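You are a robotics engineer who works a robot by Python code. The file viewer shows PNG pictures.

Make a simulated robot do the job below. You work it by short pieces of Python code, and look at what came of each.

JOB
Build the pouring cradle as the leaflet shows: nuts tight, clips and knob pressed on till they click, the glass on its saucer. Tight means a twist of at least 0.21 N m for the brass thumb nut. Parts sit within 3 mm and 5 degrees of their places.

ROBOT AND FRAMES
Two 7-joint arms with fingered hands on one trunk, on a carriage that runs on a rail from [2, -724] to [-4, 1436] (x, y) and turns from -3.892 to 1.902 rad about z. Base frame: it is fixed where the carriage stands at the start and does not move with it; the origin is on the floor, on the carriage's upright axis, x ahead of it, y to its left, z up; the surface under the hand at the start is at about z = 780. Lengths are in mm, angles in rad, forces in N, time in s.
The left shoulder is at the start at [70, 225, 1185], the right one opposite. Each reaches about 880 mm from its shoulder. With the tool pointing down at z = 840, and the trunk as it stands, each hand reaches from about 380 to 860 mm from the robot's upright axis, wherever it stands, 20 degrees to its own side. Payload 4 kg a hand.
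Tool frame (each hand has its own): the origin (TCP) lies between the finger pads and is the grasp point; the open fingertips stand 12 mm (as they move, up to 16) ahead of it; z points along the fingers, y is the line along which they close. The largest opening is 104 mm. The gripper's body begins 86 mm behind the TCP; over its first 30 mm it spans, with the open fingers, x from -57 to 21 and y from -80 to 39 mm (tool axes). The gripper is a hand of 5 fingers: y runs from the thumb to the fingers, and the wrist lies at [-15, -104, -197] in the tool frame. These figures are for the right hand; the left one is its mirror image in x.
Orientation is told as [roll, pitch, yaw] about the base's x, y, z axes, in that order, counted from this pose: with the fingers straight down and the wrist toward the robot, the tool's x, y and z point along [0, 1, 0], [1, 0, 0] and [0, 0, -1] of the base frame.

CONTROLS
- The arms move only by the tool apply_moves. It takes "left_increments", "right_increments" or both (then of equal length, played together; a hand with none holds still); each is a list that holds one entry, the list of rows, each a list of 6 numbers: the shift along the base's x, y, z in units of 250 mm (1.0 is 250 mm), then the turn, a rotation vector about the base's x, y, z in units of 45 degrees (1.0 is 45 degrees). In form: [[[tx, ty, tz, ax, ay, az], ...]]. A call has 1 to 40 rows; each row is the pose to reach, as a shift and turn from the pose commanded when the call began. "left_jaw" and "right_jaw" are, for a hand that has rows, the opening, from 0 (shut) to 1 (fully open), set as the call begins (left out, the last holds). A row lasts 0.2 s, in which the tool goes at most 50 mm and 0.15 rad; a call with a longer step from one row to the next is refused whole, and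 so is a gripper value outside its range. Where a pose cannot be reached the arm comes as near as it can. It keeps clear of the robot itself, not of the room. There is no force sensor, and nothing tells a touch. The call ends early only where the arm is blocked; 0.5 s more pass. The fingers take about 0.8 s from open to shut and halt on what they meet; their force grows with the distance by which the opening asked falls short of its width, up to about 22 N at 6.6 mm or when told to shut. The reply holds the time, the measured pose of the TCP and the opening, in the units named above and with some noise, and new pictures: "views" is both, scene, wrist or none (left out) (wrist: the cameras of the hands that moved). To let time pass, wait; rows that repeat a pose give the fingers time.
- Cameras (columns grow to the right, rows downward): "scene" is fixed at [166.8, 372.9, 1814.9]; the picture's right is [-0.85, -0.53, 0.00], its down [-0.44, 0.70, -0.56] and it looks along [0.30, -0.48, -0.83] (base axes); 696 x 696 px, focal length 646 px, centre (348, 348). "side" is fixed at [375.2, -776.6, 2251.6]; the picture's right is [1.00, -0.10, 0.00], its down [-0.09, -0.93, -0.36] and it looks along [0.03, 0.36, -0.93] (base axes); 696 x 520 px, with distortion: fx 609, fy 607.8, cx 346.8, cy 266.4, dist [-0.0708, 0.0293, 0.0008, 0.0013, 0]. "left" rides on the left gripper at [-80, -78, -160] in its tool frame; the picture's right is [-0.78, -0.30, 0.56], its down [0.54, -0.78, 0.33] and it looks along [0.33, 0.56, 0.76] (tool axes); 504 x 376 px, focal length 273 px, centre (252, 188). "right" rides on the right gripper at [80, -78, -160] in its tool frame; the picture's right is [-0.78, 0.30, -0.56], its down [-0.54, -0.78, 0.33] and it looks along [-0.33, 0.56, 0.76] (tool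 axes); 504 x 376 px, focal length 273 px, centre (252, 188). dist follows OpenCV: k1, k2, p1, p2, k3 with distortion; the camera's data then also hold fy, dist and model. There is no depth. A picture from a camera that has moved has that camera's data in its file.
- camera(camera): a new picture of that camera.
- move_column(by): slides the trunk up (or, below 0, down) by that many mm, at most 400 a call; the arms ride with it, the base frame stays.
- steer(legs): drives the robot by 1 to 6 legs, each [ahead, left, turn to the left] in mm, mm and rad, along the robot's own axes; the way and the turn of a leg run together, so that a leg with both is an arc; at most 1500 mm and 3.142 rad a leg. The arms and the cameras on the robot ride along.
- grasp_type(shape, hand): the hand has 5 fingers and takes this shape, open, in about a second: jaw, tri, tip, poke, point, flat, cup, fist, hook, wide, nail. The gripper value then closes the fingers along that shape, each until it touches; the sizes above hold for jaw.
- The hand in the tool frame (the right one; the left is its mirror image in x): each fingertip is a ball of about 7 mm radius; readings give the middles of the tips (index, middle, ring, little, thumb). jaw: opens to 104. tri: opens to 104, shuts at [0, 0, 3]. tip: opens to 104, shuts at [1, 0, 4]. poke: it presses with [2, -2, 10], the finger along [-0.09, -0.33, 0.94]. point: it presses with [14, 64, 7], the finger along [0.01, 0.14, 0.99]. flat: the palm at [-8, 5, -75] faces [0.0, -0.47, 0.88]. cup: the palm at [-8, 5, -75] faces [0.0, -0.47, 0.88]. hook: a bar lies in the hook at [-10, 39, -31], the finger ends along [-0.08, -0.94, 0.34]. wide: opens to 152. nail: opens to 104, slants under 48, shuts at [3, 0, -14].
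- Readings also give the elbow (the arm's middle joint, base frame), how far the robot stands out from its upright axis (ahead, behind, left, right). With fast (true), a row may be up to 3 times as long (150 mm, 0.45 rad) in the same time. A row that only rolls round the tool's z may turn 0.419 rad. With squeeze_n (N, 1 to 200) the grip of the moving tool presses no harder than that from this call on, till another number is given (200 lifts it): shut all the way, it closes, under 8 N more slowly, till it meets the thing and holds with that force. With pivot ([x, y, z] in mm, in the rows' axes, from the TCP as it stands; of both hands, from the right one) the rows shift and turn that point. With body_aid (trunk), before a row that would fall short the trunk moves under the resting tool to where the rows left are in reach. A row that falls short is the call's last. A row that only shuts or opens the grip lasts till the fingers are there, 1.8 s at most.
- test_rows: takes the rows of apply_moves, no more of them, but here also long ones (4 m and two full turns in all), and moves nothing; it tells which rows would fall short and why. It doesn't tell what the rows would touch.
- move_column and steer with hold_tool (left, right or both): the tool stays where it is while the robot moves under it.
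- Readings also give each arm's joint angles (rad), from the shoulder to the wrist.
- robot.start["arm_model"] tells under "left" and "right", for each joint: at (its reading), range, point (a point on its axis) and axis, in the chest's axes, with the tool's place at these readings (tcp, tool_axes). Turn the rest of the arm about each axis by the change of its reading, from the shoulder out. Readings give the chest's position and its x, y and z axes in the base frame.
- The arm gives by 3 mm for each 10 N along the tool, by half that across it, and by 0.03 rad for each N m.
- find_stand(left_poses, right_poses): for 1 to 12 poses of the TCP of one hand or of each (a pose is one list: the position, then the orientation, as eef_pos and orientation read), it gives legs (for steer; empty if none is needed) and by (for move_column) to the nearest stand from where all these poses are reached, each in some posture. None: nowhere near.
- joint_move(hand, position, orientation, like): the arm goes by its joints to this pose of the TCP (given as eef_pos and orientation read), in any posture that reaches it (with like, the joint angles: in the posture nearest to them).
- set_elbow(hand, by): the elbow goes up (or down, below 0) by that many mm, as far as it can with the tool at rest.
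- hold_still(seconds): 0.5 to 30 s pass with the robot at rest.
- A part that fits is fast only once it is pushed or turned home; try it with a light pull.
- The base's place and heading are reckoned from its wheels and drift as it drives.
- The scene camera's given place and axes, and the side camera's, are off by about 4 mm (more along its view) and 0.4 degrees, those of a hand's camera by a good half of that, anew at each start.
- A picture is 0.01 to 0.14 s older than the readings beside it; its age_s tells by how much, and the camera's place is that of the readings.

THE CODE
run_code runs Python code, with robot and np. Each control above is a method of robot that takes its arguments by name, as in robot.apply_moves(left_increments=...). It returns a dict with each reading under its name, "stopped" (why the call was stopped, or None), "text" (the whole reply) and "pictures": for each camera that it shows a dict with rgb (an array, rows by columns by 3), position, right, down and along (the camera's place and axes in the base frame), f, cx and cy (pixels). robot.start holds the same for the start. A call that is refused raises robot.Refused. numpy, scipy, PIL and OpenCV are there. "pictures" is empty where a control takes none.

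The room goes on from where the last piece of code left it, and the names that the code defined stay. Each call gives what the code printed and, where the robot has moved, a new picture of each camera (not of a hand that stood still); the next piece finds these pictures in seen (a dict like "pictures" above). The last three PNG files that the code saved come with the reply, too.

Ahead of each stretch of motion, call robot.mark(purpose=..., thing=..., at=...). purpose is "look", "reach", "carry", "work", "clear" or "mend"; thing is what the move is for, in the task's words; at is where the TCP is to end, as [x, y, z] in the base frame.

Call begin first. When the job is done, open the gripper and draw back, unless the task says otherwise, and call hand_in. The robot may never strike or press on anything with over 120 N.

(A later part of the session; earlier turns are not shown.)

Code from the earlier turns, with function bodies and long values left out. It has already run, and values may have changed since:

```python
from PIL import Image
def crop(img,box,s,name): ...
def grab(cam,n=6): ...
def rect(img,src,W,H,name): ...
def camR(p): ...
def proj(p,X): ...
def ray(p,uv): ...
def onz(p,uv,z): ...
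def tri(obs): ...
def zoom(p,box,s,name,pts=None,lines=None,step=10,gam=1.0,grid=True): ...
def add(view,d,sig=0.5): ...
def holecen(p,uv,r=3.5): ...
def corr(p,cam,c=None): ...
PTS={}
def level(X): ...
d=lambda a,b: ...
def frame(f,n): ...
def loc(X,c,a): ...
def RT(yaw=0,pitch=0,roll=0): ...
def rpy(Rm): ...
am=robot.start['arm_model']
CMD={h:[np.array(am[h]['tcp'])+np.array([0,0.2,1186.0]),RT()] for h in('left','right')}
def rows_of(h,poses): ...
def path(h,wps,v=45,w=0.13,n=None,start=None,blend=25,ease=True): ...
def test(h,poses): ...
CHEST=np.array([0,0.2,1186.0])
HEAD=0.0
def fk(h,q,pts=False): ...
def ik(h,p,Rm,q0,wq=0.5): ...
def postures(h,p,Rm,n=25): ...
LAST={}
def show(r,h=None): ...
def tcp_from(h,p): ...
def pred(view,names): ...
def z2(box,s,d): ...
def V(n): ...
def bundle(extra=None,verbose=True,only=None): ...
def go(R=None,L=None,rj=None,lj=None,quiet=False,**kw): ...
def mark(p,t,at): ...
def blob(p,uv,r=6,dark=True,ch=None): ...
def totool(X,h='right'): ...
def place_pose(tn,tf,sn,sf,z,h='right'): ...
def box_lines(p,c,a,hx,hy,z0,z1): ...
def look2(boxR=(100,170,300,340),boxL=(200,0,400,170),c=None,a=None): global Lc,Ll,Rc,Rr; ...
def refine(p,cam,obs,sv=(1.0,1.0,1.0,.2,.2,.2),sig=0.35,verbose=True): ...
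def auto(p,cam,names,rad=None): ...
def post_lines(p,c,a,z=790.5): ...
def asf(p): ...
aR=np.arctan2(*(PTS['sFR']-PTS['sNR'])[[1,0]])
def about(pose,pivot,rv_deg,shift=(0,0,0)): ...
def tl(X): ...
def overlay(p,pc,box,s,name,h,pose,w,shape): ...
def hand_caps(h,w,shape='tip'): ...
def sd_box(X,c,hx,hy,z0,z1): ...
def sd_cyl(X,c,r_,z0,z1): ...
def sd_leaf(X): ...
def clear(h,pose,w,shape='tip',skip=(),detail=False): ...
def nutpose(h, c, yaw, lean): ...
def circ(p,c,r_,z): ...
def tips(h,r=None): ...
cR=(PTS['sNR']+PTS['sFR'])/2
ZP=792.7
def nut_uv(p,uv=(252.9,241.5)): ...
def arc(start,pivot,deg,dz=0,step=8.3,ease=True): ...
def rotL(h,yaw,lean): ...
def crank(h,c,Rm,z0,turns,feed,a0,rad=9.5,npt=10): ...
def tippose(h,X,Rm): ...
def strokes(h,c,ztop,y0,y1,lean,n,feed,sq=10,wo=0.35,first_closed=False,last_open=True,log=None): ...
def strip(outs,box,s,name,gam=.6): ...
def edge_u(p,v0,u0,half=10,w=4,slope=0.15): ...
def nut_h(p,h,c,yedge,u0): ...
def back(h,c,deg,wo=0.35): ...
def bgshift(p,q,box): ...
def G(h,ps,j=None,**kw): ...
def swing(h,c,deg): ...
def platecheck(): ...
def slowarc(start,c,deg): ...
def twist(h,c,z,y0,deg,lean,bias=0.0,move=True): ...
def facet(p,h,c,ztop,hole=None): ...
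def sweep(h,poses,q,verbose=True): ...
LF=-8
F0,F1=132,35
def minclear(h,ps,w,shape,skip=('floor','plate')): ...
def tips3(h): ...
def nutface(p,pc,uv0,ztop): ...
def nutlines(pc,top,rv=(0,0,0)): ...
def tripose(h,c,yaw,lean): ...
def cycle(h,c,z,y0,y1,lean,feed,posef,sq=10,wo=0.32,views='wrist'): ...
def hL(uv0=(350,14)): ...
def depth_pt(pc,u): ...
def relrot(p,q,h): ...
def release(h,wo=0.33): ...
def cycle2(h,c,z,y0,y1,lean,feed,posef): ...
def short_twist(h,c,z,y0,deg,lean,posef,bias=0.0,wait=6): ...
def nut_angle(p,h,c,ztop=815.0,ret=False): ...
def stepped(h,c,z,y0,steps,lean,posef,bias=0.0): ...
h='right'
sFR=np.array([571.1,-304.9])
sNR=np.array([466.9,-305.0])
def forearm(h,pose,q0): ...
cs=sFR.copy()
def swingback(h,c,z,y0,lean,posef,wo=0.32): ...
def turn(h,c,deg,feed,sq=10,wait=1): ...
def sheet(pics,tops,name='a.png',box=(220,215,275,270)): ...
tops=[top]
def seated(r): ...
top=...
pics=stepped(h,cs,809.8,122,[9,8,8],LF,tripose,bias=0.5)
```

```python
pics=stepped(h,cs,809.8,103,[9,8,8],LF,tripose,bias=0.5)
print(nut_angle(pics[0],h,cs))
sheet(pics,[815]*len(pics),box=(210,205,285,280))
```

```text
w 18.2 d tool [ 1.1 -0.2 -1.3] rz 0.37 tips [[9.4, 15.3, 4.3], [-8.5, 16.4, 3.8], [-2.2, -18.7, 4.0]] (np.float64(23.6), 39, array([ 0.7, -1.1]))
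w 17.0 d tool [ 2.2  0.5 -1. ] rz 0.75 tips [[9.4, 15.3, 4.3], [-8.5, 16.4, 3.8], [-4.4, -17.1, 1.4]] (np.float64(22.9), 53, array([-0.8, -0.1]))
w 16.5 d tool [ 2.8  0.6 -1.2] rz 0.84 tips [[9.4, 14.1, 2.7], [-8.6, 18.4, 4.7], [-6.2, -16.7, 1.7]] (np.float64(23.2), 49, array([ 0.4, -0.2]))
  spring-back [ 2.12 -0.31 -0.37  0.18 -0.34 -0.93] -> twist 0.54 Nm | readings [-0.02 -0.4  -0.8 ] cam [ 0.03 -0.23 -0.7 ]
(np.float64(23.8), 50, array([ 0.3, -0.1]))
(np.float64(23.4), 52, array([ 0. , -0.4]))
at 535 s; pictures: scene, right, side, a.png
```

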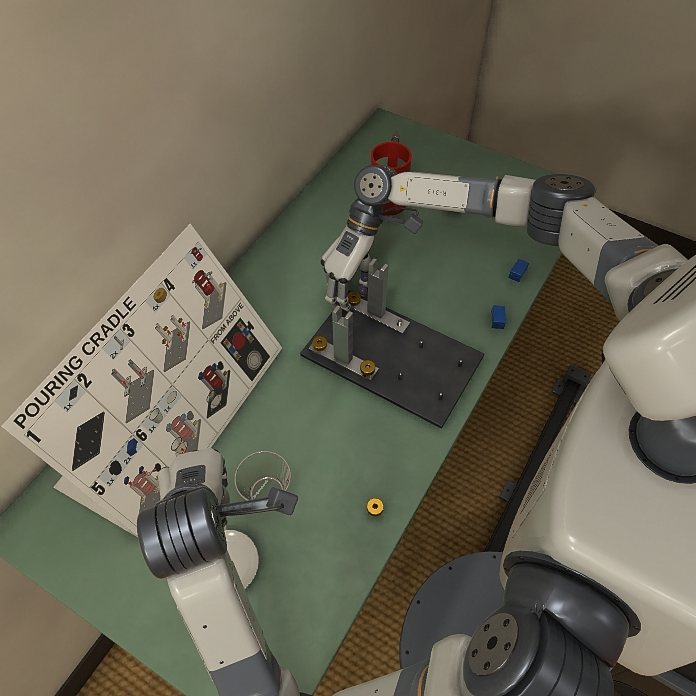

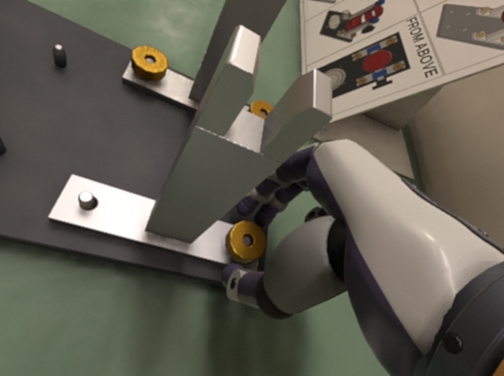

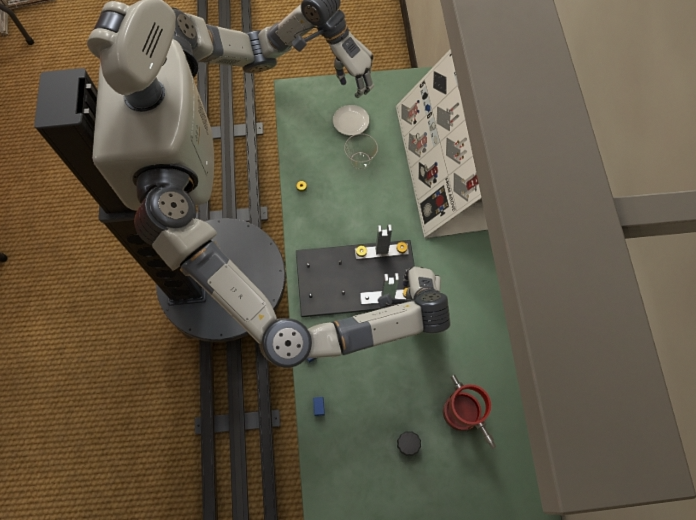

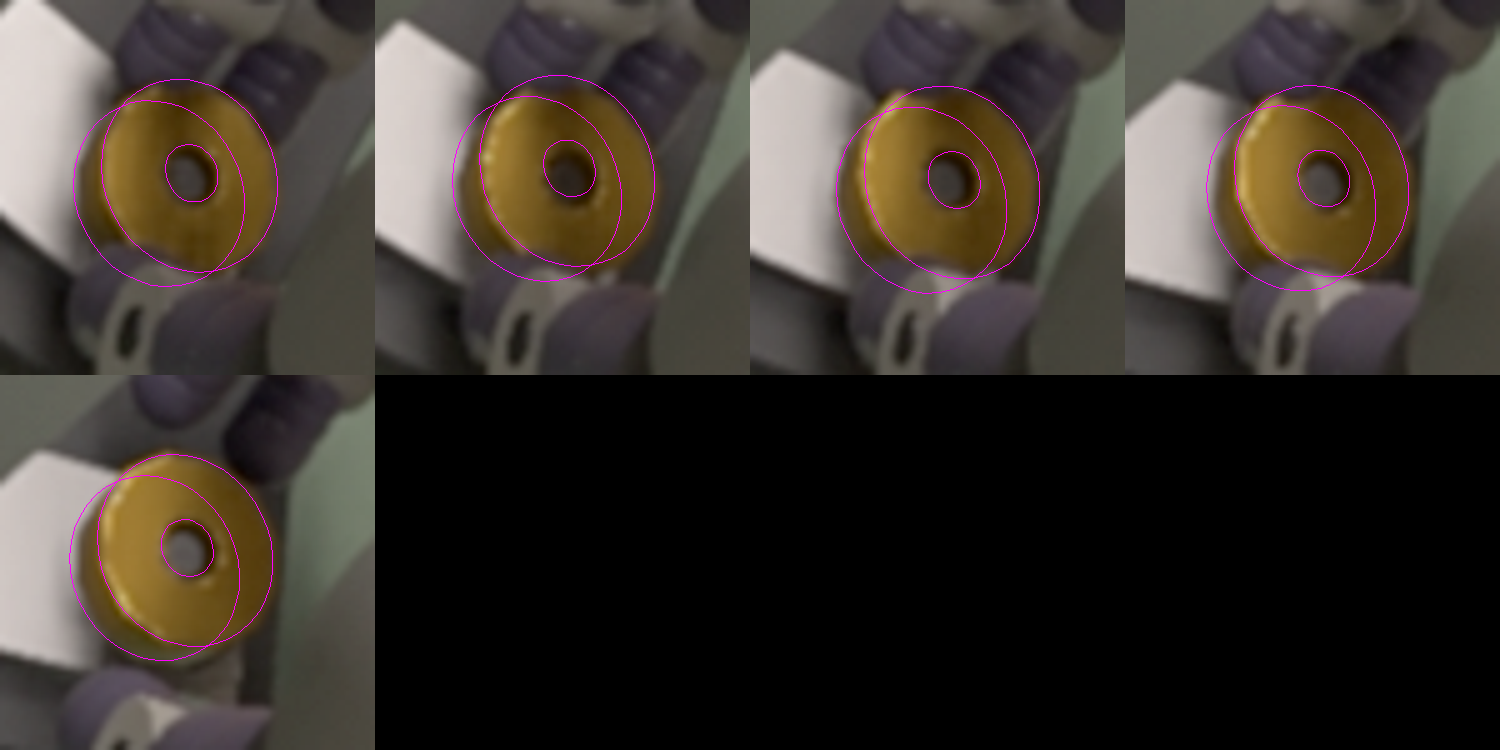

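```python
print(CHEST,HEAD,LAST['right_joint angles']); print(np.array(am['right']['range']).round(2).tolist())
for lean in(-8,0,-14):
    print('lean',lean,[(y,clear(h,tripose(h,[sNR[0],sNR[1],809.8],y,lean),35,'tri',skip=('floor','plate'))[0]) for y in range(-20,-151,-10)])
for y in range(-30,-151,-15):
    p_=tripose(h,[sNR[0],sNR[1],810],y,-8); P_=postures(h,p_[0],p_[1],20)
    seen_=set(); 
    for m,q,el in P_:
        key=(q[5]>0,q[4]>0)
        if key in seen_: continue
        seen_.add(key); print(y,round(m,2),q.round(2),el.round())
```

```text
[   0.     0.2 1186. ] 0.0 [0.998, 0.836, -1.114, 1.112, -1.244, 1.3, 1.895]
[[-1.15, 2.97], [-0.4, 2.57], [-2.57, 2.57], [0.03, 2.51], [-2.86, 2.86], [-2.01, 2.01], [-3.0, 3.0]]
lean -8 [(-20, np.float64(-10.1)), (-30, np.float64(-4.5)), (-40, np.float64(1.2)), (-50, np.float64(6.5)), (-60, np.float64(11.1)), (-70, np.float64(15.6)), (-80, np.float64(20.2)), (-90, np.float64(24.8)), (-100, np.float64(26.7)), (-110, np.float64(23.9)), (-120, np.float64(15.8)), (-130, np.float64(10.4)), (-140, np.float64(9.4)), (-150, np.float64(3.4))]
lean 0 [(-20, np.float64(-14.3)), (-30, np.float64(-10.1)), (-40, np.float64(-4.7)), (-50, np.float64(-1.1)), (-60, np.float64(3.5)), (-70, np.float64(7.7)), (-80, np.float64(10.9)), (-90, np.float64(13.1)), (-100, np.float64(12.1)), (-110, np.float64(9.3)), (-120, np.float64(5.5)), (-130, np.float64(0.8)), (-140, np.float64(-4.5)), (-150, np.float64(-10.3))]
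lean -14 [(-20, np.float64(-7.8)), (-30, np.float64(-2.8)), (-40, np.float64(2.6)), (-50, np.float64(7.2)), (-60, np.float64(11.3)), (-70, np.float64(15.8)), (-80, np.float64(20.4)), (-90, np.float64(24.9)), (-100, np.float64(28.3)), (-110, np.float64(24.1)), (-120, np.float64(19.5)), (-130, np.float64(7.2)), (-140, np.float64(0.7)), (-150, np.float64(3.0))]
-30 0.34 [-0.05  0.54 -0.1   2.17  0.15 -1.48  0.9 ] [  75. -397.  892.]
-30 0.13 [ 1.41  1.19 -2.03  2.17 -2.73  1.14 -1.15] [ 209. -534. 1154.]
-30 0.1 [ 0.09 -0.3   0.43  2.17 -0.2  -1.46 -0.  ] [ 116. -132.  862.]
-45 0.35 [ 0.    0.48 -0.17  2.16 -0.03 -1.64  1.12] [  91. -377.  882.]
-45 0.35 [ 0.17  0.84 -0.51  2.16  0.18 -1.61  1.53] [ 126. -472.  958.]
-45 0.21 [ 1.42  1.1  -2.03  2.16 -2.66  1.35 -0.9 ] [ 238. -519. 1151.]
-45 0.0 [ 0.1  -0.4   0.4   2.16  2.69  1.4  -2.93] [120. -99. 874.]
-60 0.39 [ 1.26  1.03 -1.83  2.13  0.57 -1.57  2.39] [ 251. -506. 1123.]
-60 0.37 [ 1.56  0.95 -2.19  2.13 -2.49  1.46 -0.6 ] [ 280. -493. 1171.]
-60 0.27 [ 0.03  0.18 -0.08  2.13 -0.35 -1.74  1.07] [ 101. -284.  852.]
-60 0.0 [ 0.04  0.28 -0.14  2.13  2.86  1.77 -1.97] [ 104. -317.  860.]
-75 0.27 [ 1.21  0.95 -1.74  2.06 -2.46  1.74 -0.56] [ 269. -490. 1108.]
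-75 0.27 [ 0.09 -0.14  0.06  2.06  2.43  1.71 -2.12] [ 120. -180.  852.]
-75 0.18 [ 0.95  0.95 -1.43  2.06  0.57 -1.83  2.45] [ 245. -491. 1065.]
-75 0.17 [ 0.1  -0.24  0.13  2.06 -0.77 -1.64  0.94] [ 122. -148.  858.]
-90 0.37 [ 1.55  0.79 -2.14  1.97 -2.13  1.64 -0.2 ] [ 320. -455. 1171.]
-90 0.09 [ 0.17 -0.31  0.15  1.97 -0.96 -1.7   1.14] [ 145. -124.  869.]
-90 0.03 [ 1.62  0.76 -2.23  1.97  1.05 -1.59  2.97] [ 328. -447. 1187.]
-90 0.0 [ 0.19 -0.4   0.23  1.97  2.12  1.62 -2.06] [148. -96. 881.]
-105 0.19 [ 1.37  0.8  -1.88  1.87 -2.07  1.82 -0.1 ] [ 315. -455. 1130.]
-105 0.0 [ 1.06  0.82 -1.47  1.87  0.87 -2.01  2.91] [ 285. -460. 1066.]
-105 0.0 [ 0.23 -0.12 -0.    1.87  2.27  2.01 -1.66] [ 167. -185.  862.]
-120 0.33 [ 1.64  0.65 -2.24  1.76 -1.71  1.6   0.14] [ 351. -418. 1194.]
-120 0.0 [ 1.65  0.64 -2.25  1.76  1.44 -1.6  -3.  ] [ 351. -417. 1196.]
-120 0.0 [ 0.32 -0.27  0.15  1.76 -1.07 -2.01  1.6 ] [ 193. -137.  881.]
-135 0.26 [ 1.5   0.69 -2.01  1.66 -1.66  1.75  0.26] [ 342. -428. 1157.]
-135 0.07 [ 1.26  0.74 -1.67  1.66  1.3  -1.94 -2.92] [ 320. -440. 1103.]
-135 0.0 [ 0.44 -0.4   0.35  1.65 -1.25 -1.99  1.74] [223. -98. 909.]
-135 0.0 [ 0.44 -0.39  0.33  1.66  1.91  2.01 -1.39] [ 222. -102.  907.]
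-150 0.35 [ 1.58  0.64 -2.14  1.55 -1.43  1.65  0.39] [ 352. -415. 1177.]
-150 0.25 [ 1.47  0.69 -1.96  1.55  1.61 -1.76 -2.74] [ 342. -427. 1150.]
at 535 s; pictures: none, as the robot has not moved
```

```python
n4=np.array([326.2,33.7]); cur=tuple(CMD[h]); N0,N1=-50,-143
def chain(h,ps,w,shape,q0=None,verbose=True):
    q0=np.array(LAST[h+'_joint angles']) if q0 is None else q0; worst={}
    for p_ in ps:
        o=forearm(h,p_,q0); q0=o[0]; c_=clear(h,p_,w,shape,skip=('floor','plate'))
        if verbose: print(p_[0].round(),'%.0f'%np.degrees(np.arctan2(p_[1][1,1],p_[1][0,1])),c_[0],c_[1],'| e',o[1],o[2],min(o[4].values()),q0.round(2))
    return q0
PY=190
pk=tripose(h,[n4[0],n4[1],791],PY,LF); Ry=lambda y:tripose(h,[0,0,0],y,LF)[1]
w1=[(cur[0]+[6,0,60],Ry(84)),(np.array([575,-290,985.]),Ry(100)),(np.array([450,-150,1000.]),Ry(135)),(np.array([335,10,920.]),Ry(178)),(pk[0]+[0,0,35],pk[1])]
p1=path(h,w1,v=42); q_=chain(h,p1+[pk],44,'tri')
hv=tripose(h,[sNR[0],sNR[1],827.8],N0-2,LF)
w2=[(pk[0]+[0,0,40],pk[1]),(np.array([340,-60,900.]),Ry(215)),(np.array([400,-260,905.]),Ry(270)),(np.array([450,-305,880.]),Ry(290)),(hv[0]+[-3,0,20],hv[1]),hv]
p2=path(h,w2,v=42,start=pk); print(); q_=chain(h,p2,28,'tri',q_)
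a=tripose(h,[sNR[0],sNR[1],810],N0,LF); p3=arc(a,[*sNR,0],N1-N0); print(); q_=chain(h,p3,35,'tri',q_)
print(test(h,w1+[pk]+w2+[a]+p3[1::2]+[p3[-1]]+p3[::-2]+[a]))
```

```text
[ 572. -305.  824.] 79 27.1 postR | e 0.0 [ 281. -464. 1066.] 135.5 [ 1.02  0.83 -1.12  1.11 -1.25  1.33  1.89]
[ 575. -305.  855.] 82 31.0 postR | e 0.0 [ 288. -464. 1079.] 155.0 [ 1.08  0.83 -1.11  1.11 -1.24  1.41  1.89]
[ 577. -302.  896.] 87 34.6 postR | e 0.0 [ 298. -461. 1095.] 181.7 [ 1.15  0.82 -1.11  1.11 -1.23  1.52  1.87]
[ 576. -296.  937.] 93 34.6 postR | e 0.0 [ 309. -455. 1111.] 208.0 [ 1.23  0.8  -1.11  1.1  -1.22  1.63  1.85]
[ 573. -288.  975.] 99 44.0 postR | e 0.0 [ 320. -448. 1126.] 229.4 [ 1.3   0.77 -1.11  1.1  -1.2   1.74  1.83]
[ 553. -265.  988.] 106 42.1 postR | e 0.0 [ 321. -448. 1128.] 229.8 [ 1.31  0.77 -1.11  1.2  -1.18  1.78  1.83]
[ 526. -235.  991.] 114 38.9 postL | e 0.0 [ 321. -446. 1124.] 223.7 [ 1.3   0.76 -1.11  1.33 -1.16  1.79  1.85]
[ 500. -206.  994.] 121 40.6 postL | e 0.0 [ 325. -441. 1121.] 219.8 [ 1.29  0.74 -1.12  1.44 -1.14  1.81  1.86]
[ 474. -176.  997.] 128 46.5 postL | e 0.0 [ 332. -432. 1119.] 218.4 [ 1.29  0.71 -1.13  1.54 -1.12  1.82  1.88]
[ 449. -147.  997.] 136 53.6 postL | e 0.0 [ 341. -418. 1115.] 216.0 [ 1.28  0.66 -1.15  1.62 -1.11  1.83  1.88]
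[ 428. -120.  985.] 143 65.9 postL | e 0.0 [ 351. -400. 1106.] 207.1 [ 1.27  0.59 -1.17  1.67 -1.12  1.83  1.86]
[408. -92. 971.] 151 86.9 postL | e 0.0 [ 361. -377. 1097.] 198.2 [ 1.25  0.52 -1.21  1.7  -1.15  1.83  1.83]
[389. -65. 957.] 158 116.0 postL | e 0.0 [ 371. -351. 1089.] 189.6 [ 1.24  0.44 -1.25  1.72 -1.17  1.84  1.8 ]
[369. -37. 944.] 165 134.6 glass | e 0.0 [ 379. -322. 1080.] 180.5 [ 1.22  0.34 -1.29  1.72 -1.2   1.84  1.77]
[349. -10. 930.] 173 117.1 glass | e 0.0 [ 385. -289. 1072.] 173.8 [ 1.21  0.25 -1.34  1.71 -1.23  1.85  1.73]
[335.  12. 907.] 179 101.1 glass | e 0.0 [ 385. -260. 1062.] 165.5 [ 1.19  0.16 -1.39  1.68 -1.28  1.86  1.66]
[330.  24. 869.] -175 88.0 glass | e 0.0 [ 381. -242. 1047.] 154.6 [ 1.14  0.11 -1.46  1.62 -1.36  1.85  1.55]
[327.  32. 839.] -171 82.2 glass | e 0.0 [ 376. -228. 1037.] 149.6 [ 1.11  0.07 -1.52  1.56 -1.41  1.84  1.46]
[326.  34. 829.] -170 79.1 glass | e 0.0 [ 374. -223. 1033.] 145.2 [ 1.1   0.05 -1.53  1.54 -1.43  1.84  1.43]
[326.  34. 794.] -170 53.9 glass | e 0.0 [ 367. -220. 1020.] 111.1 [ 1.06  0.05 -1.58  1.48 -1.48  1.79  1.37]

[326.  34. 805.] -170 60.7 glass | e 0.0 [ 369. -221. 1024.] 121.0 [ 1.07  0.05 -1.56  1.5  -1.47  1.81  1.39]
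[327.  29. 831.] -169 81.1 glass | e 0.0 [ 375. -226. 1035.] 147.1 [ 1.11  0.06 -1.54  1.55 -1.43  1.85  1.42]
[330.   7. 853.] -163 95.6 glass | e 0.0 [ 381. -240. 1048.] 154.6 [ 1.15  0.1  -1.53  1.63 -1.4   1.91  1.37]
[334. -20. 872.] -156 111.3 glass | e 0.0 [ 385. -258. 1060.] 162.5 [ 1.19  0.16 -1.53  1.72 -1.38  1.97  1.3 ]
[338. -47. 891.] -148 129.8 glass | e 0.0 [ 390. -277. 1082.] 176.7 [ 1.26  0.21 -1.55  1.8  -1.35  2.01  1.21]
[344. -74. 900.] -141 130.2 pNL | e 0.0 [ 394. -295. 1107.] 191.6 [ 1.33  0.27 -1.61  1.87 -1.34  2.01  1.09]
[ 352. -100.  901.] -134 112.8 pNL | e 0.0 [ 393. -314. 1125.] 200.1 [ 1.39  0.32 -1.67  1.93 -1.37  2.01  0.95]
[ 360. -126.  902.] -127 100.5 pNL | e 0.0 [ 389. -334. 1140.] 206.6 [ 1.44  0.38 -1.72  2.   -1.42  2.01  0.81]
[ 367. -152.  902.] -120 90.9 pNL | e 0.0 [ 383. -355. 1153.] 211.4 [ 1.48  0.45 -1.77  2.06 -1.49  2.01  0.67]
[ 375. -178.  903.] -113 88.2 pNL | e 0.0 [ 373. -378. 1163.] 214.2 [ 1.51  0.52 -1.81  2.12 -1.58  2.01  0.52]
[ 383. -204.  904.] -106 89.4 pFL | e 0.0 [ 360. -403. 1172.] 215.3 [ 1.54  0.61 -1.85  2.18 -1.68  2.    0.36]
[ 391. -230.  904.] -98 88.0 pFL | e 0.0 [ 343. -429. 1182.] 214.0 [ 1.58  0.7  -1.9   2.24 -1.8   1.97  0.19]
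[ 400. -255.  904.] -91 86.6 pFR | e 0.0 [ 322. -454. 1190.] 211.7 [ 1.62  0.79 -1.95  2.28 -1.92  1.93  0.  ]
[ 415. -273.  898.] -84 69.0 postR | e 0.0 [ 305. -472. 1195.] 204.2 [ 1.64  0.86 -2.01  2.28 -2.05  1.86 -0.18]
[ 433. -289.  889.] -77 47.7 postR | e 0.0 [ 289. -486. 1197.] 193.8 [ 1.66  0.93 -2.06  2.27 -2.17  1.77 -0.35]
[ 448. -302.  879.] -70 31.5 postR | e 0.0 [ 274. -497. 1197.] 186.2 [ 1.68  0.98 -2.11  2.24 -2.28  1.66 -0.51]
[ 456. -305.  868.] -63 22.2 postR | e 0.0 [ 265. -504. 1195.] 183.0 [ 1.67  1.01 -2.15  2.24 -2.37  1.57 -0.62]
[ 461. -305.  856.] -56 14.1 postR | e 0.0 [ 258. -508. 1193.] 180.7 [ 1.67  1.03 -2.19  2.23 -2.46  1.48 -0.71]
[ 465. -305.  841.] -52 8.9 postR | e 0.0 [ 258. -508. 1188.] 169.9 [ 1.64  1.03 -2.21  2.2  -2.52  1.41 -0.75]
[ 467. -305.  831.] -52 7.7 postR | e 0.0 [ 262. -506. 1184.] 163.7 [ 1.62  1.02 -2.22  2.18 -2.53  1.4  -0.73]

[ 467. -305.  813.] -54 8.5 postR | e 0.0 [ 271. -500. 1175.] 155.1 [ 1.57  0.99 -2.22  2.15 -2.55  1.4  -0.68]
[ 466. -305.  813.] -62 11.8 postR | e 0.0 [ 282. -491. 1171.] 145.6 [ 1.55  0.95 -2.18  2.12 -2.47  1.48 -0.58]
[ 466. -305.  813.] -69 15.3 postR | e 0.0 [ 292. -482. 1167.] 133.7 [ 1.53  0.91 -2.15  2.09 -2.39  1.55 -0.48]
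[ 466. -305.  813.] -77 18.8 postR | e 0.0 [ 301. -474. 1163.] 121.6 [ 1.51  0.87 -2.11  2.05 -2.31  1.61 -0.38]
[ 466. -305.  813.] -85 22.4 postR | e 0.0 [ 309. -466. 1158.] 109.6 [ 1.5   0.84 -2.07  2.   -2.23  1.66 -0.29]
[ 466. -305.  813.] -93 25.9 postR | e 0.0 [ 315. -459. 1154.] 98.0 [ 1.48  0.81 -2.04  1.96 -2.14  1.7  -0.2 ]
[ 466. -305.  813.] -100 26.7 postR | e 0.0 [ 320. -453. 1150.] 87.1 [ 1.46  0.79 -2.    1.9  -2.06  1.74 -0.12]
[ 466. -305.  813.] -108 24.7 postR | e 0.0 [ 324. -448. 1146.] 77.4 [ 1.44  0.77 -1.97  1.85 -1.99  1.77 -0.03]
[ 466. -305.  813.] -116 19.6 postL | e 0.0 [ 327. -443. 1142.] 69.8 [ 1.43  0.75 -1.94  1.79 -1.91  1.8   0.05]
[ 467. -305.  813.] -124 13.3 postL | e 0.0 [ 330. -440. 1138.] 65.1 [ 1.41  0.74 -1.91  1.74 -1.84  1.82  0.13]
[ 467. -305.  813.] -131 10.3 postL | e 0.0 [ 332. -437. 1134.] 64.0 [ 1.4   0.73 -1.88  1.68 -1.77  1.83  0.21]
[ 467. -305.  813.] -139 9.9 postR | e 0.0 [ 333. -435. 1131.] 65.1 [ 1.38  0.72 -1.85  1.63 -1.7   1.84  0.29]
[ 467. -305.  813.] -143 7.6 postR | e 0.0 [ 333. -434. 1129.] 66.1 [ 1.38  0.72 -1.83  1.6  -1.67  1.84  0.33]
right hand would fall short: row 9, 10, 11, 12, 13, 14, 15, 16, 17, 24, 25, 26, 27, 28 (row 9: joint 4, 7 at its end (1 is at the shoulder); short by 73.0 mm and 1.885 rad; another posture of the arm reaches the last pose; with body_aid the robot looks for a place from which the rows are in reach)
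right fingertips at the last pose, as now bent (base frame): [[490.0, -319.0, 811.0], [477.0, -329.0, 809.0], [438.0, -322.0, 867.0], [427.0, -328.0, 871.0], [451.0, -286.0, 811.0]]
at 535 s; pictures: scene, side
```

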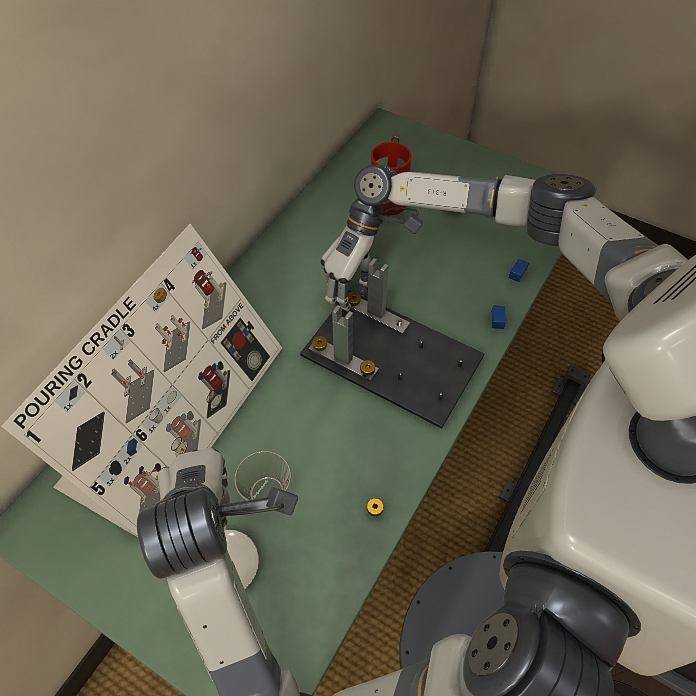

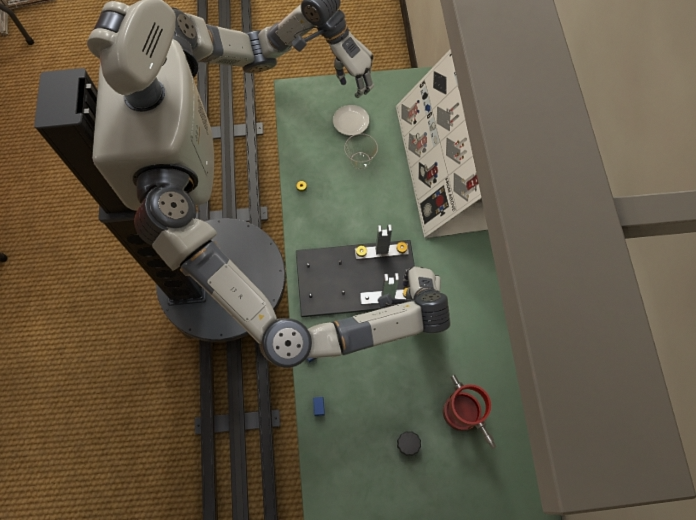

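```python
def test2(h,poses):
    rows=np.array(rows_of(h,poses),float); prev=np.zeros(3)
    for r_ in rows:
        v=r_[3:]*np.pi/4; n=np.linalg.norm(v)
        if n>1e-6:
            c=[v/n*(n+2*np.pi*k) for k in(-1,0,1)]; v=min(c,key=lambda x:np.linalg.norm(x-prev))
        prev=v; r_[3:]=v/(np.pi/4)
    return robot.test_rows(**{h+'_increments':[[list(map(float,x)) for x in rows]]})['text']
print(test2(h,w1+[pk]+w2+[a]+p3[1::2]+[p3[-1]]+p3[::-2]+[a]))
```

```text
every row is in reach
right fingertips at the last pose, as now bent (base frame): [[490.0, -319.0, 811.0], [477.0, -329.0, 809.0], [438.0, -322.0, 867.0], [427.0, -328.0, 871.0], [451.0, -286.0, 811.0]]
at 535 s; pictures: scene, side
```

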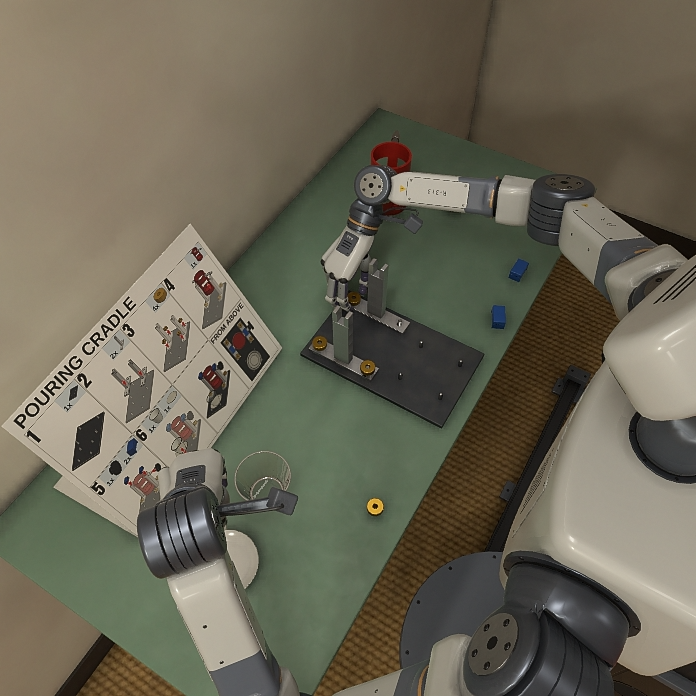

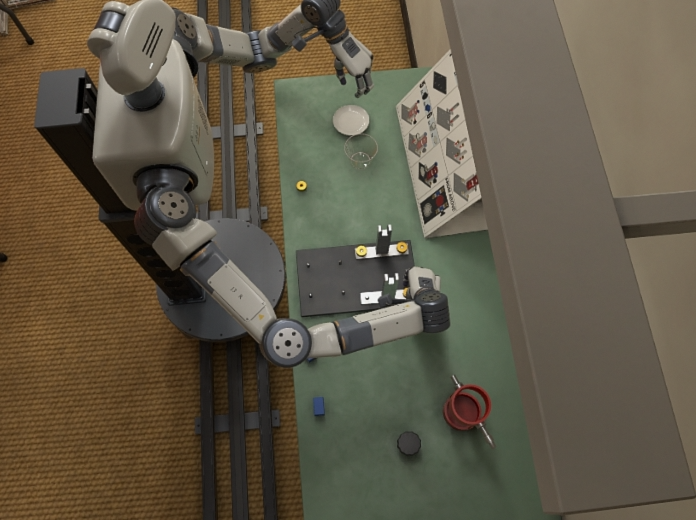

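```python
mark('reach','brass thumb nut',pk[0])
r=G(h,p1,0.42)
p=grab(h,4); pc=corr(p,h)
zoom(p,(180,200,300,320),6,'a.png',lines=nutlines(pc,[n4[0],n4[1],796]),grid=False)
print(nut_angle(p,h,n4,ztop=796.0))
```

```text
t 539.8 stopped None chest [-0.8, -0.5, 1183.6]
right [325.5  33.  828.8] d [-0.62 -1.15 -0.47] drot [ 0.03  0.35 -0.05] w 44.2 q [1.223, 0.052, -1.663, 1.541, -1.306, 1.719, 1.407]
(np.float64(8.2), 49, array([0.8, 0.3]))
at 540 s; pictures: scene, right, side, a.png
```

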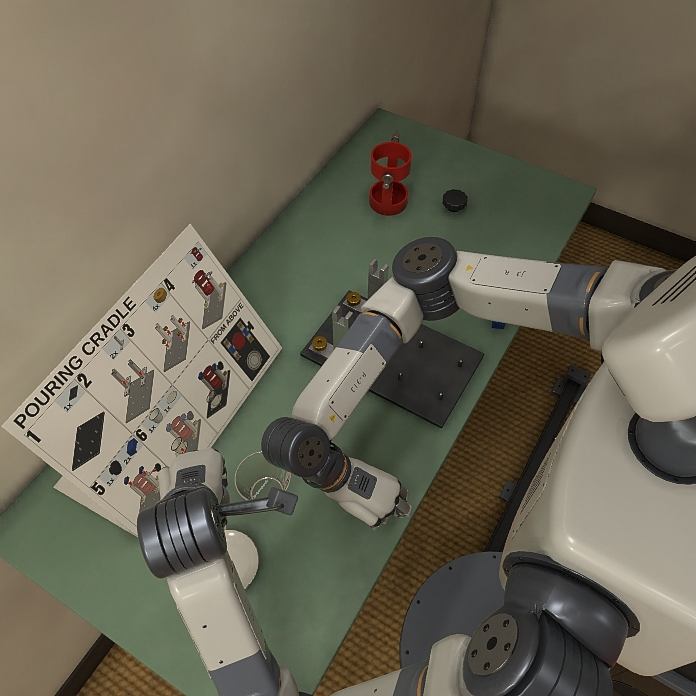

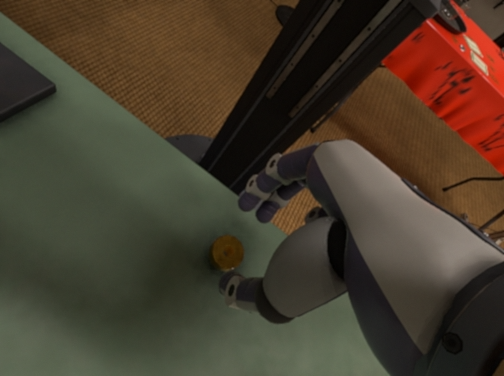

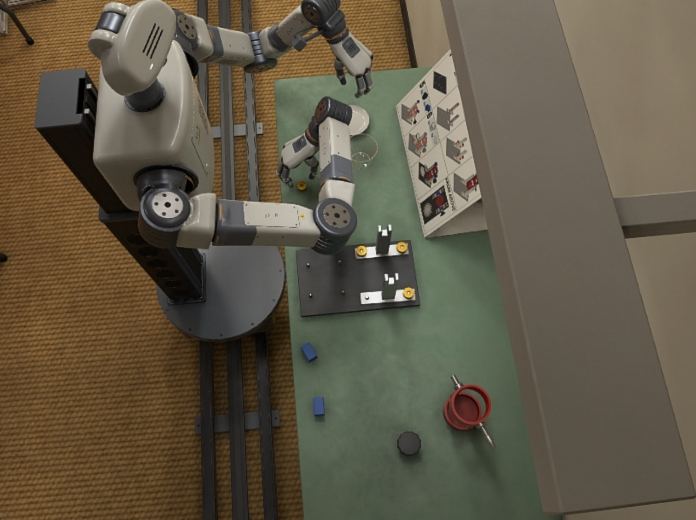

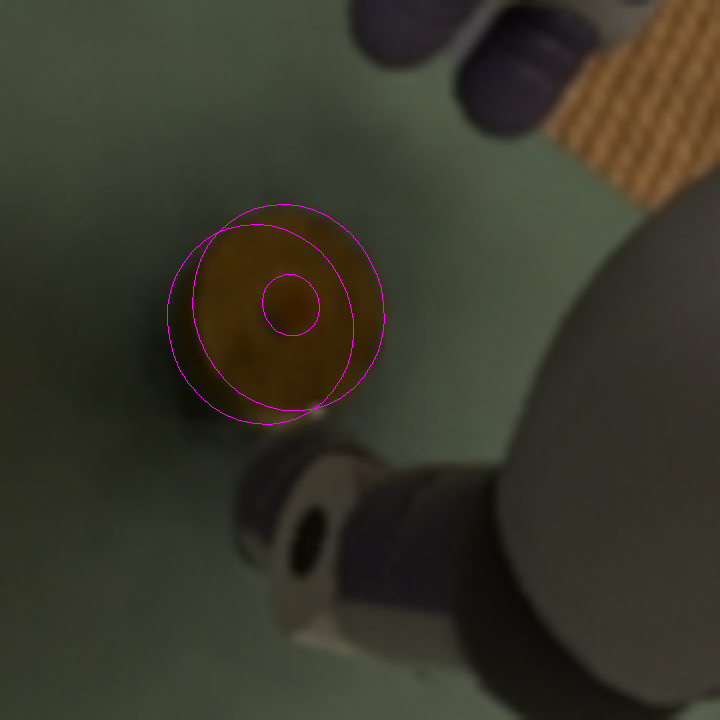

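```python
n4=n4+[0.5,0.2]
pk=tripose(h,[n4[0],n4[1],791],PY,LF)
r=G(h,path(h,[pk],v=16),quiet=True)
r=G(h,[pk]*2,0.0,squeeze_n=10)
print(r['right_fingertips'])
pg=grab(h,3); zoom(pg,(190,190,310,310),6,'a.png',lines=nutlines(corr(pg,h),[n4[0],n4[1],796]),grid=False,gam=.6)
if 15<r['right_width']<30:
    cs=sNR.copy(); Rh=RT(N0-2); tg=np.r_[cs,827.8]+1.8*Rh[:,1]-0.5*Rh[:,0]
    hv=tripose(h,tg,N0-2,LF)
    mark('carry','brass thumb nut',hv[0]-[0,0,13])
    w2=[(pk[0]+[0,0,40],pk[1]),(np.array([345,-70,885.]),Ry(217)),(np.array([405,-255,890.]),Ry(270)),(np.array([452,-305,872.]),Ry(292)),(hv[0]+[-3,0,18],hv[1]),hv]
    lift=[(pk[0]+[0,0,k],pk[1]) for k in(3,10)]
    ps=lift+path(h,w2,v=40,start=lift[-1])
    print(minclear(h,ps,28,'tri')); t_=test2(h,ps); print(t_)
    if 'every row' in t_:
        r=G(h,ps)
        ph=grab(h,5); pc=corr(ph,h)
        zoom(ph,(190,190,310,310),8,'b.png',lines=nutlines(pc,[cs[0],cs[1],832.8])+[circ(pc,cs,4,812.3)],grid=False,gam=.7)
        print(nut_angle(ph,h,cs,ztop=832.8))
```

```text
t 543.1 stopped None chest [-0.9, -0.5, 1183.6]
right [326.1  33.4 794.7] d [-0.52 -0.95  0.43] drot [ 0.22  0.27 -0.05] w 19.4 q [1.178, 0.04, -1.703, 1.484, -1.354, 1.682, 1.358]
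[[9.1, 16.4, 4.1], [-8.6, 16.0, 3.8], [-24.5, -7.5, -61.8], [-36.2, -7.4, -68.7], [0.5, -19.6, 2.9]]
(np.float64(8.0), 'postR', [9.0, 26.0, -4.0])
every row is in reach
right fingertips at the last pose, as now bent (base frame): [[485.0, -314.0, 829.0], [470.0, -325.0, 826.0], [437.0, -322.0, 890.0], [427.0, -329.0, 894.0], [455.0, -291.0, 829.0]]
t 548.0 stopped None chest [-0.4, -0.2, 1188.4]
right [ 466.5 -307.3  832.4] d [-0.75 -0.29  1.33] drot [-0.1  -0.25  0.26] w 20.8 q [1.618, 1.023, -2.22, 2.178, -2.546, 1.395, -0.733]
(np.float64(1.6), 23, array([-0. , -1.9]))
at 548 s; pictures: scene, right, side, a.png, b.png
```

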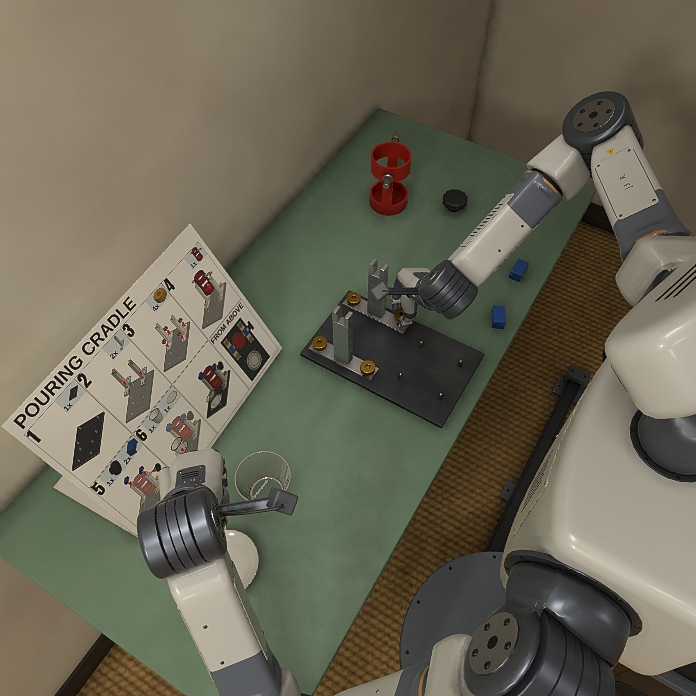

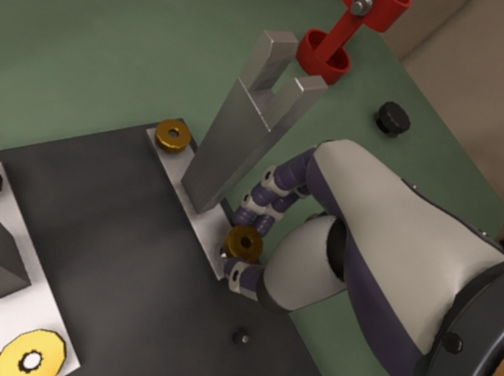

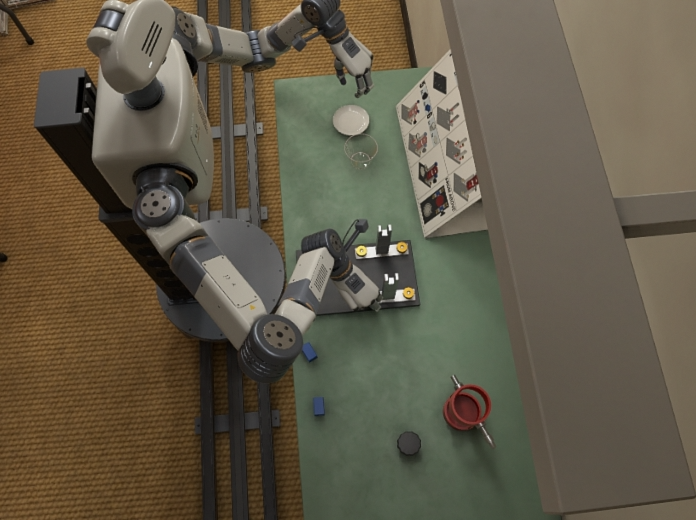

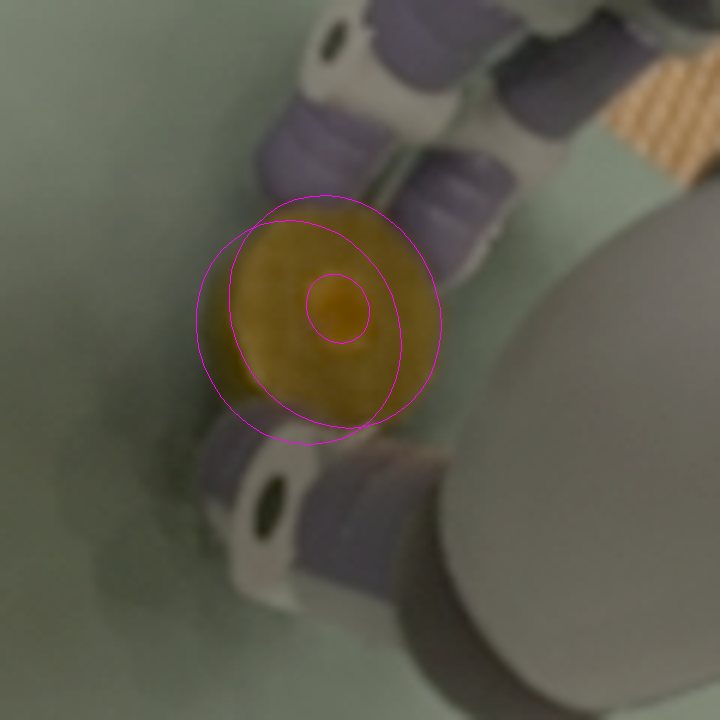

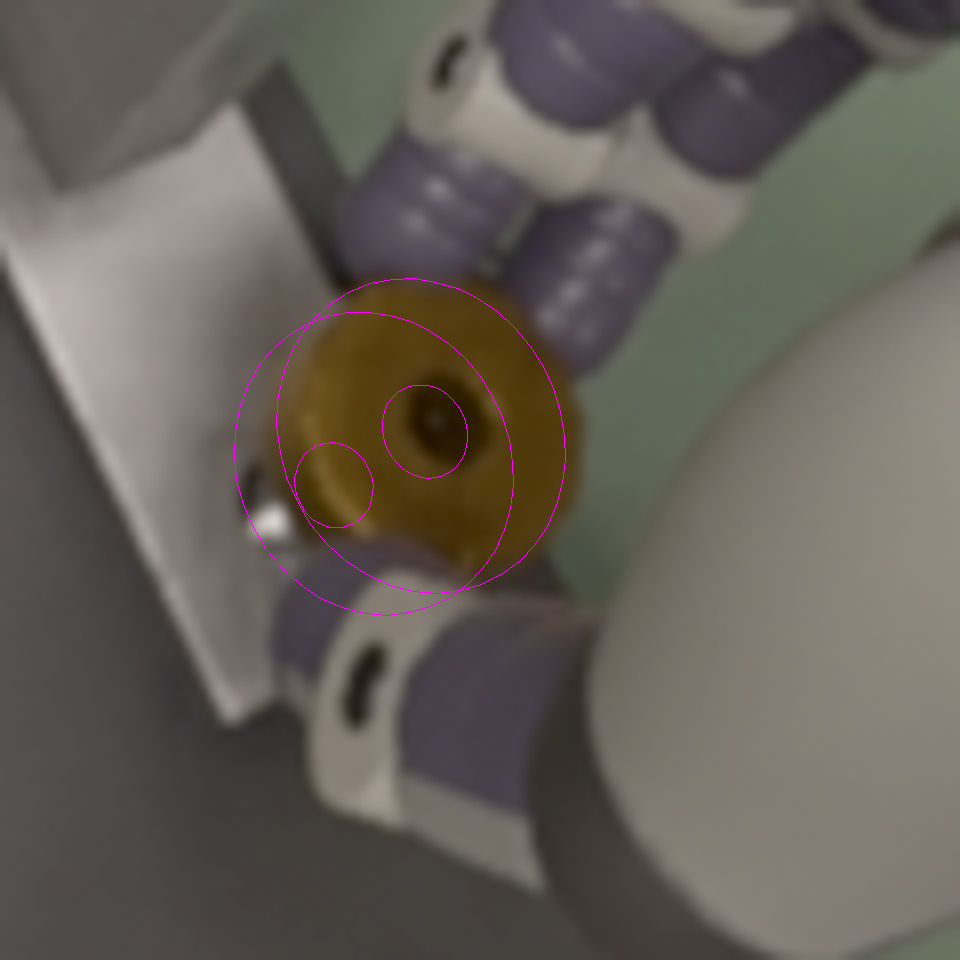

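```python
sFL=PTS['sFL'][:2]; sNL=PTS['sNL'][:2]
L_=post_lines(pc,cR,aR,ZP)+[circ(pc,sFR,4,815),circ(pc,sNL,4,815),circ(pc,PTS['pFR'],3,808.4),circ(pc,cs,4,800.5)]
zoom(ph,(130,100,290,360),4,'a.png',lines=L_,grid=False,gam=.7)
for z in(834.5,833.5,832.8,832): print(z,onz(pc,(245.6,242.4),z)[:2]-cs)
```

```text
834.5 [ 0.08 -1.31]
833.5 [ 0.09 -1.87]
832.8 [ 0.1  -2.27]
832 [ 0.11 -2.72]
at 548 s; pictures: a.png
```

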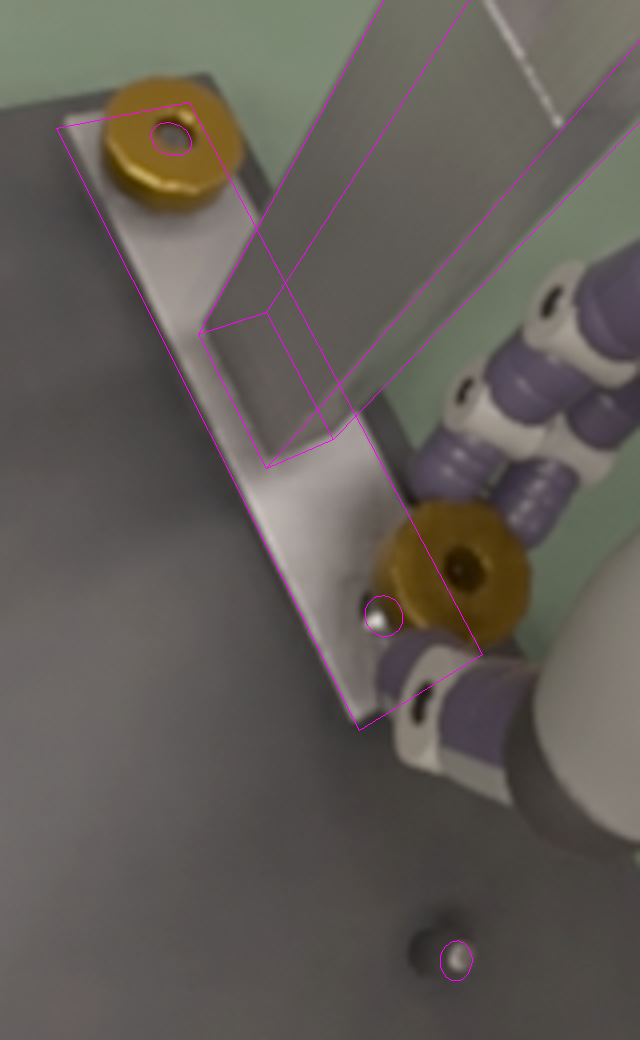

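```python
off=np.array([0.1,1.3,0])
b=CMD[h][0].copy(); Rm=CMD[h][1].copy()
r=G(h,[(b+off*0.7+[0,0,-1],Rm),(b+off+[0,0,-3],Rm),(b+off+[0,0,-6],Rm),(b+off+[0,0,-9],Rm),(b+off+[0,0,-12],Rm),(b+off+[0,0,-13.5],Rm)])
print(r['right_fingertips'])
ph=grab(h,5); pc=corr(ph,h)
zoom(ph,(190,190,310,310),8,'b.png',lines=nutlines(pc,[cs[0],cs[1],820.3]),grid=False,gam=.7)
print(nut_angle(ph,h,cs,ztop=820.3))
```

```text
t 549.3 stopped None chest [-0.3, -0.4, 1188.5]
right [ 467.2 -306.3  820.7] d [-0.15 -0.59  3.13] drot [-0.15 -0.36  0.09] w 20.9 q [1.587, 1.004, -2.224, 2.159, -2.567, 1.386, -0.71]
[[7.6, 15.5, 4.1], [-8.4, 15.1, 5.0], [-24.8, -4.4, -65.2], [-37.5, -6.2, -71.1], [0.1, -20.4, 2.4]]
(np.float64(3.3), 32, array([-1. ,  0.8]))
at 549 s; pictures: scene, right, side, b.png
```

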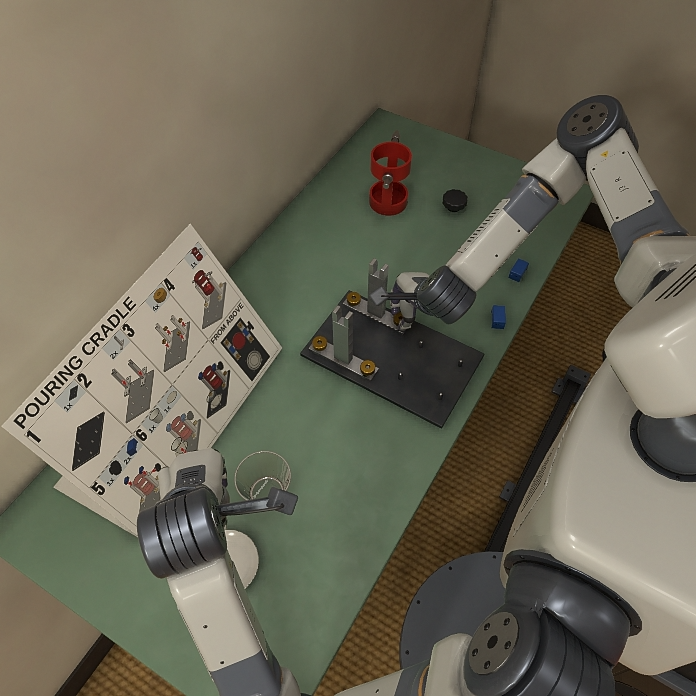

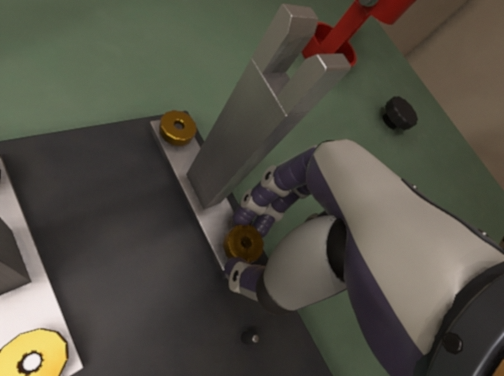

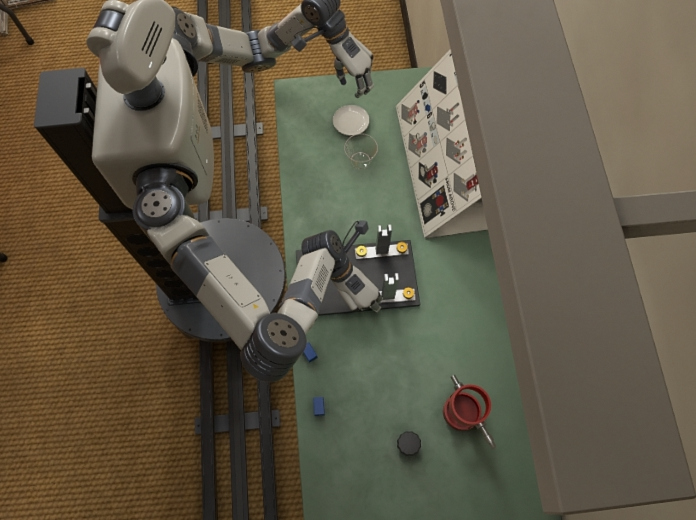

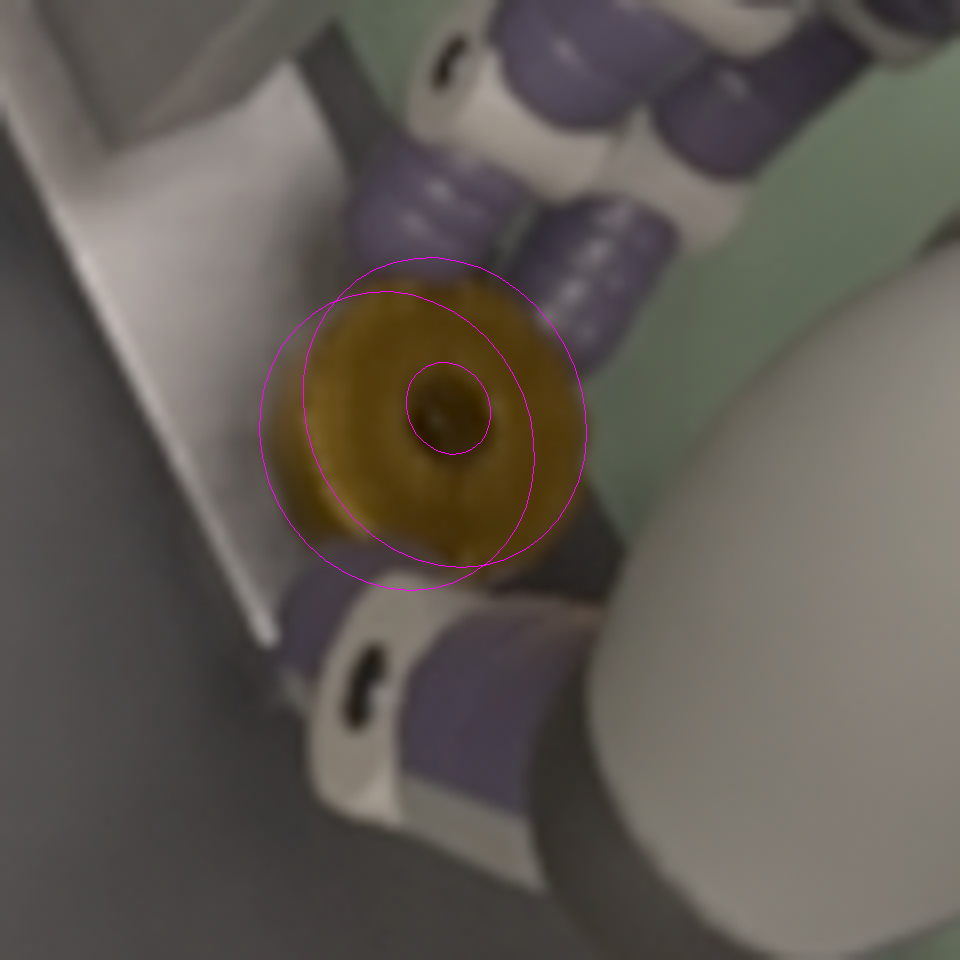

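```python
mark('work','brass thumb nut',[cs[0],cs[1],813])
N0,N1=-49,-143
r=G(h,arc(CMD[h],[cs[0],cs[1],0],N1+52,-0.2)); print(r['right_fingertips'])
pe=grab(h,2); Se=grab('scene',3); De=grab('side',3)
top=820.2
if not r['stopped']:
    r=swingback(h,cs,top-5.2-0.8,N0,LF,tripose); show(r,h)
    ph=grab(h,4); pc=corr(ph,h)
    zoom(ph,(190,190,310,310),6,'a.png',lines=nutlines(pc,[cs[0],cs[1],820.2]),grid=False,gam=.7)
    print(nut_angle(ph,h,cs,ztop=820.2))
W=Image.new('RGB',(1400,700)); W.paste(zoom(Se,(290,210,465,385),4,None,grid=False),(0,0)); W.paste(zoom(De,(290,170,465,345),4,None,grid=False),(700,0)); W.save('b.png')
```

```text
t 552.0 stopped None chest [-0.7, 0.2, 1185.3]
right [ 465.8 -304.2  820.4] d [-0.38  1.24  3.03] drot [-0.14 -0.04  0.16] w 19.9 q [1.443, 0.71, -1.915, 1.613, -1.623, 1.808, 0.339]
[[7.6, 15.5, 4.1], [-9.6, 15.0, 4.3], [-24.8, -4.4, -65.2], [-37.5, -6.2, -71.1], [0.3, -20.6, 3.1]]
t 555.9 stopped None chest [-0.7, -0.3, 1184.3]
right [ 467.9 -305.9  819.2] d [ 1.35 -0.6   1.73] drot [ 0.16 -0.19  0.13] w 33.1 q [1.6, 1.026, -2.232, 2.169, -2.587, 1.349, -0.759]
(np.float64(1.2), 23, array([-2. ,  0.3]))
at 556 s; pictures: scene, right, side, a.png, b.png
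```

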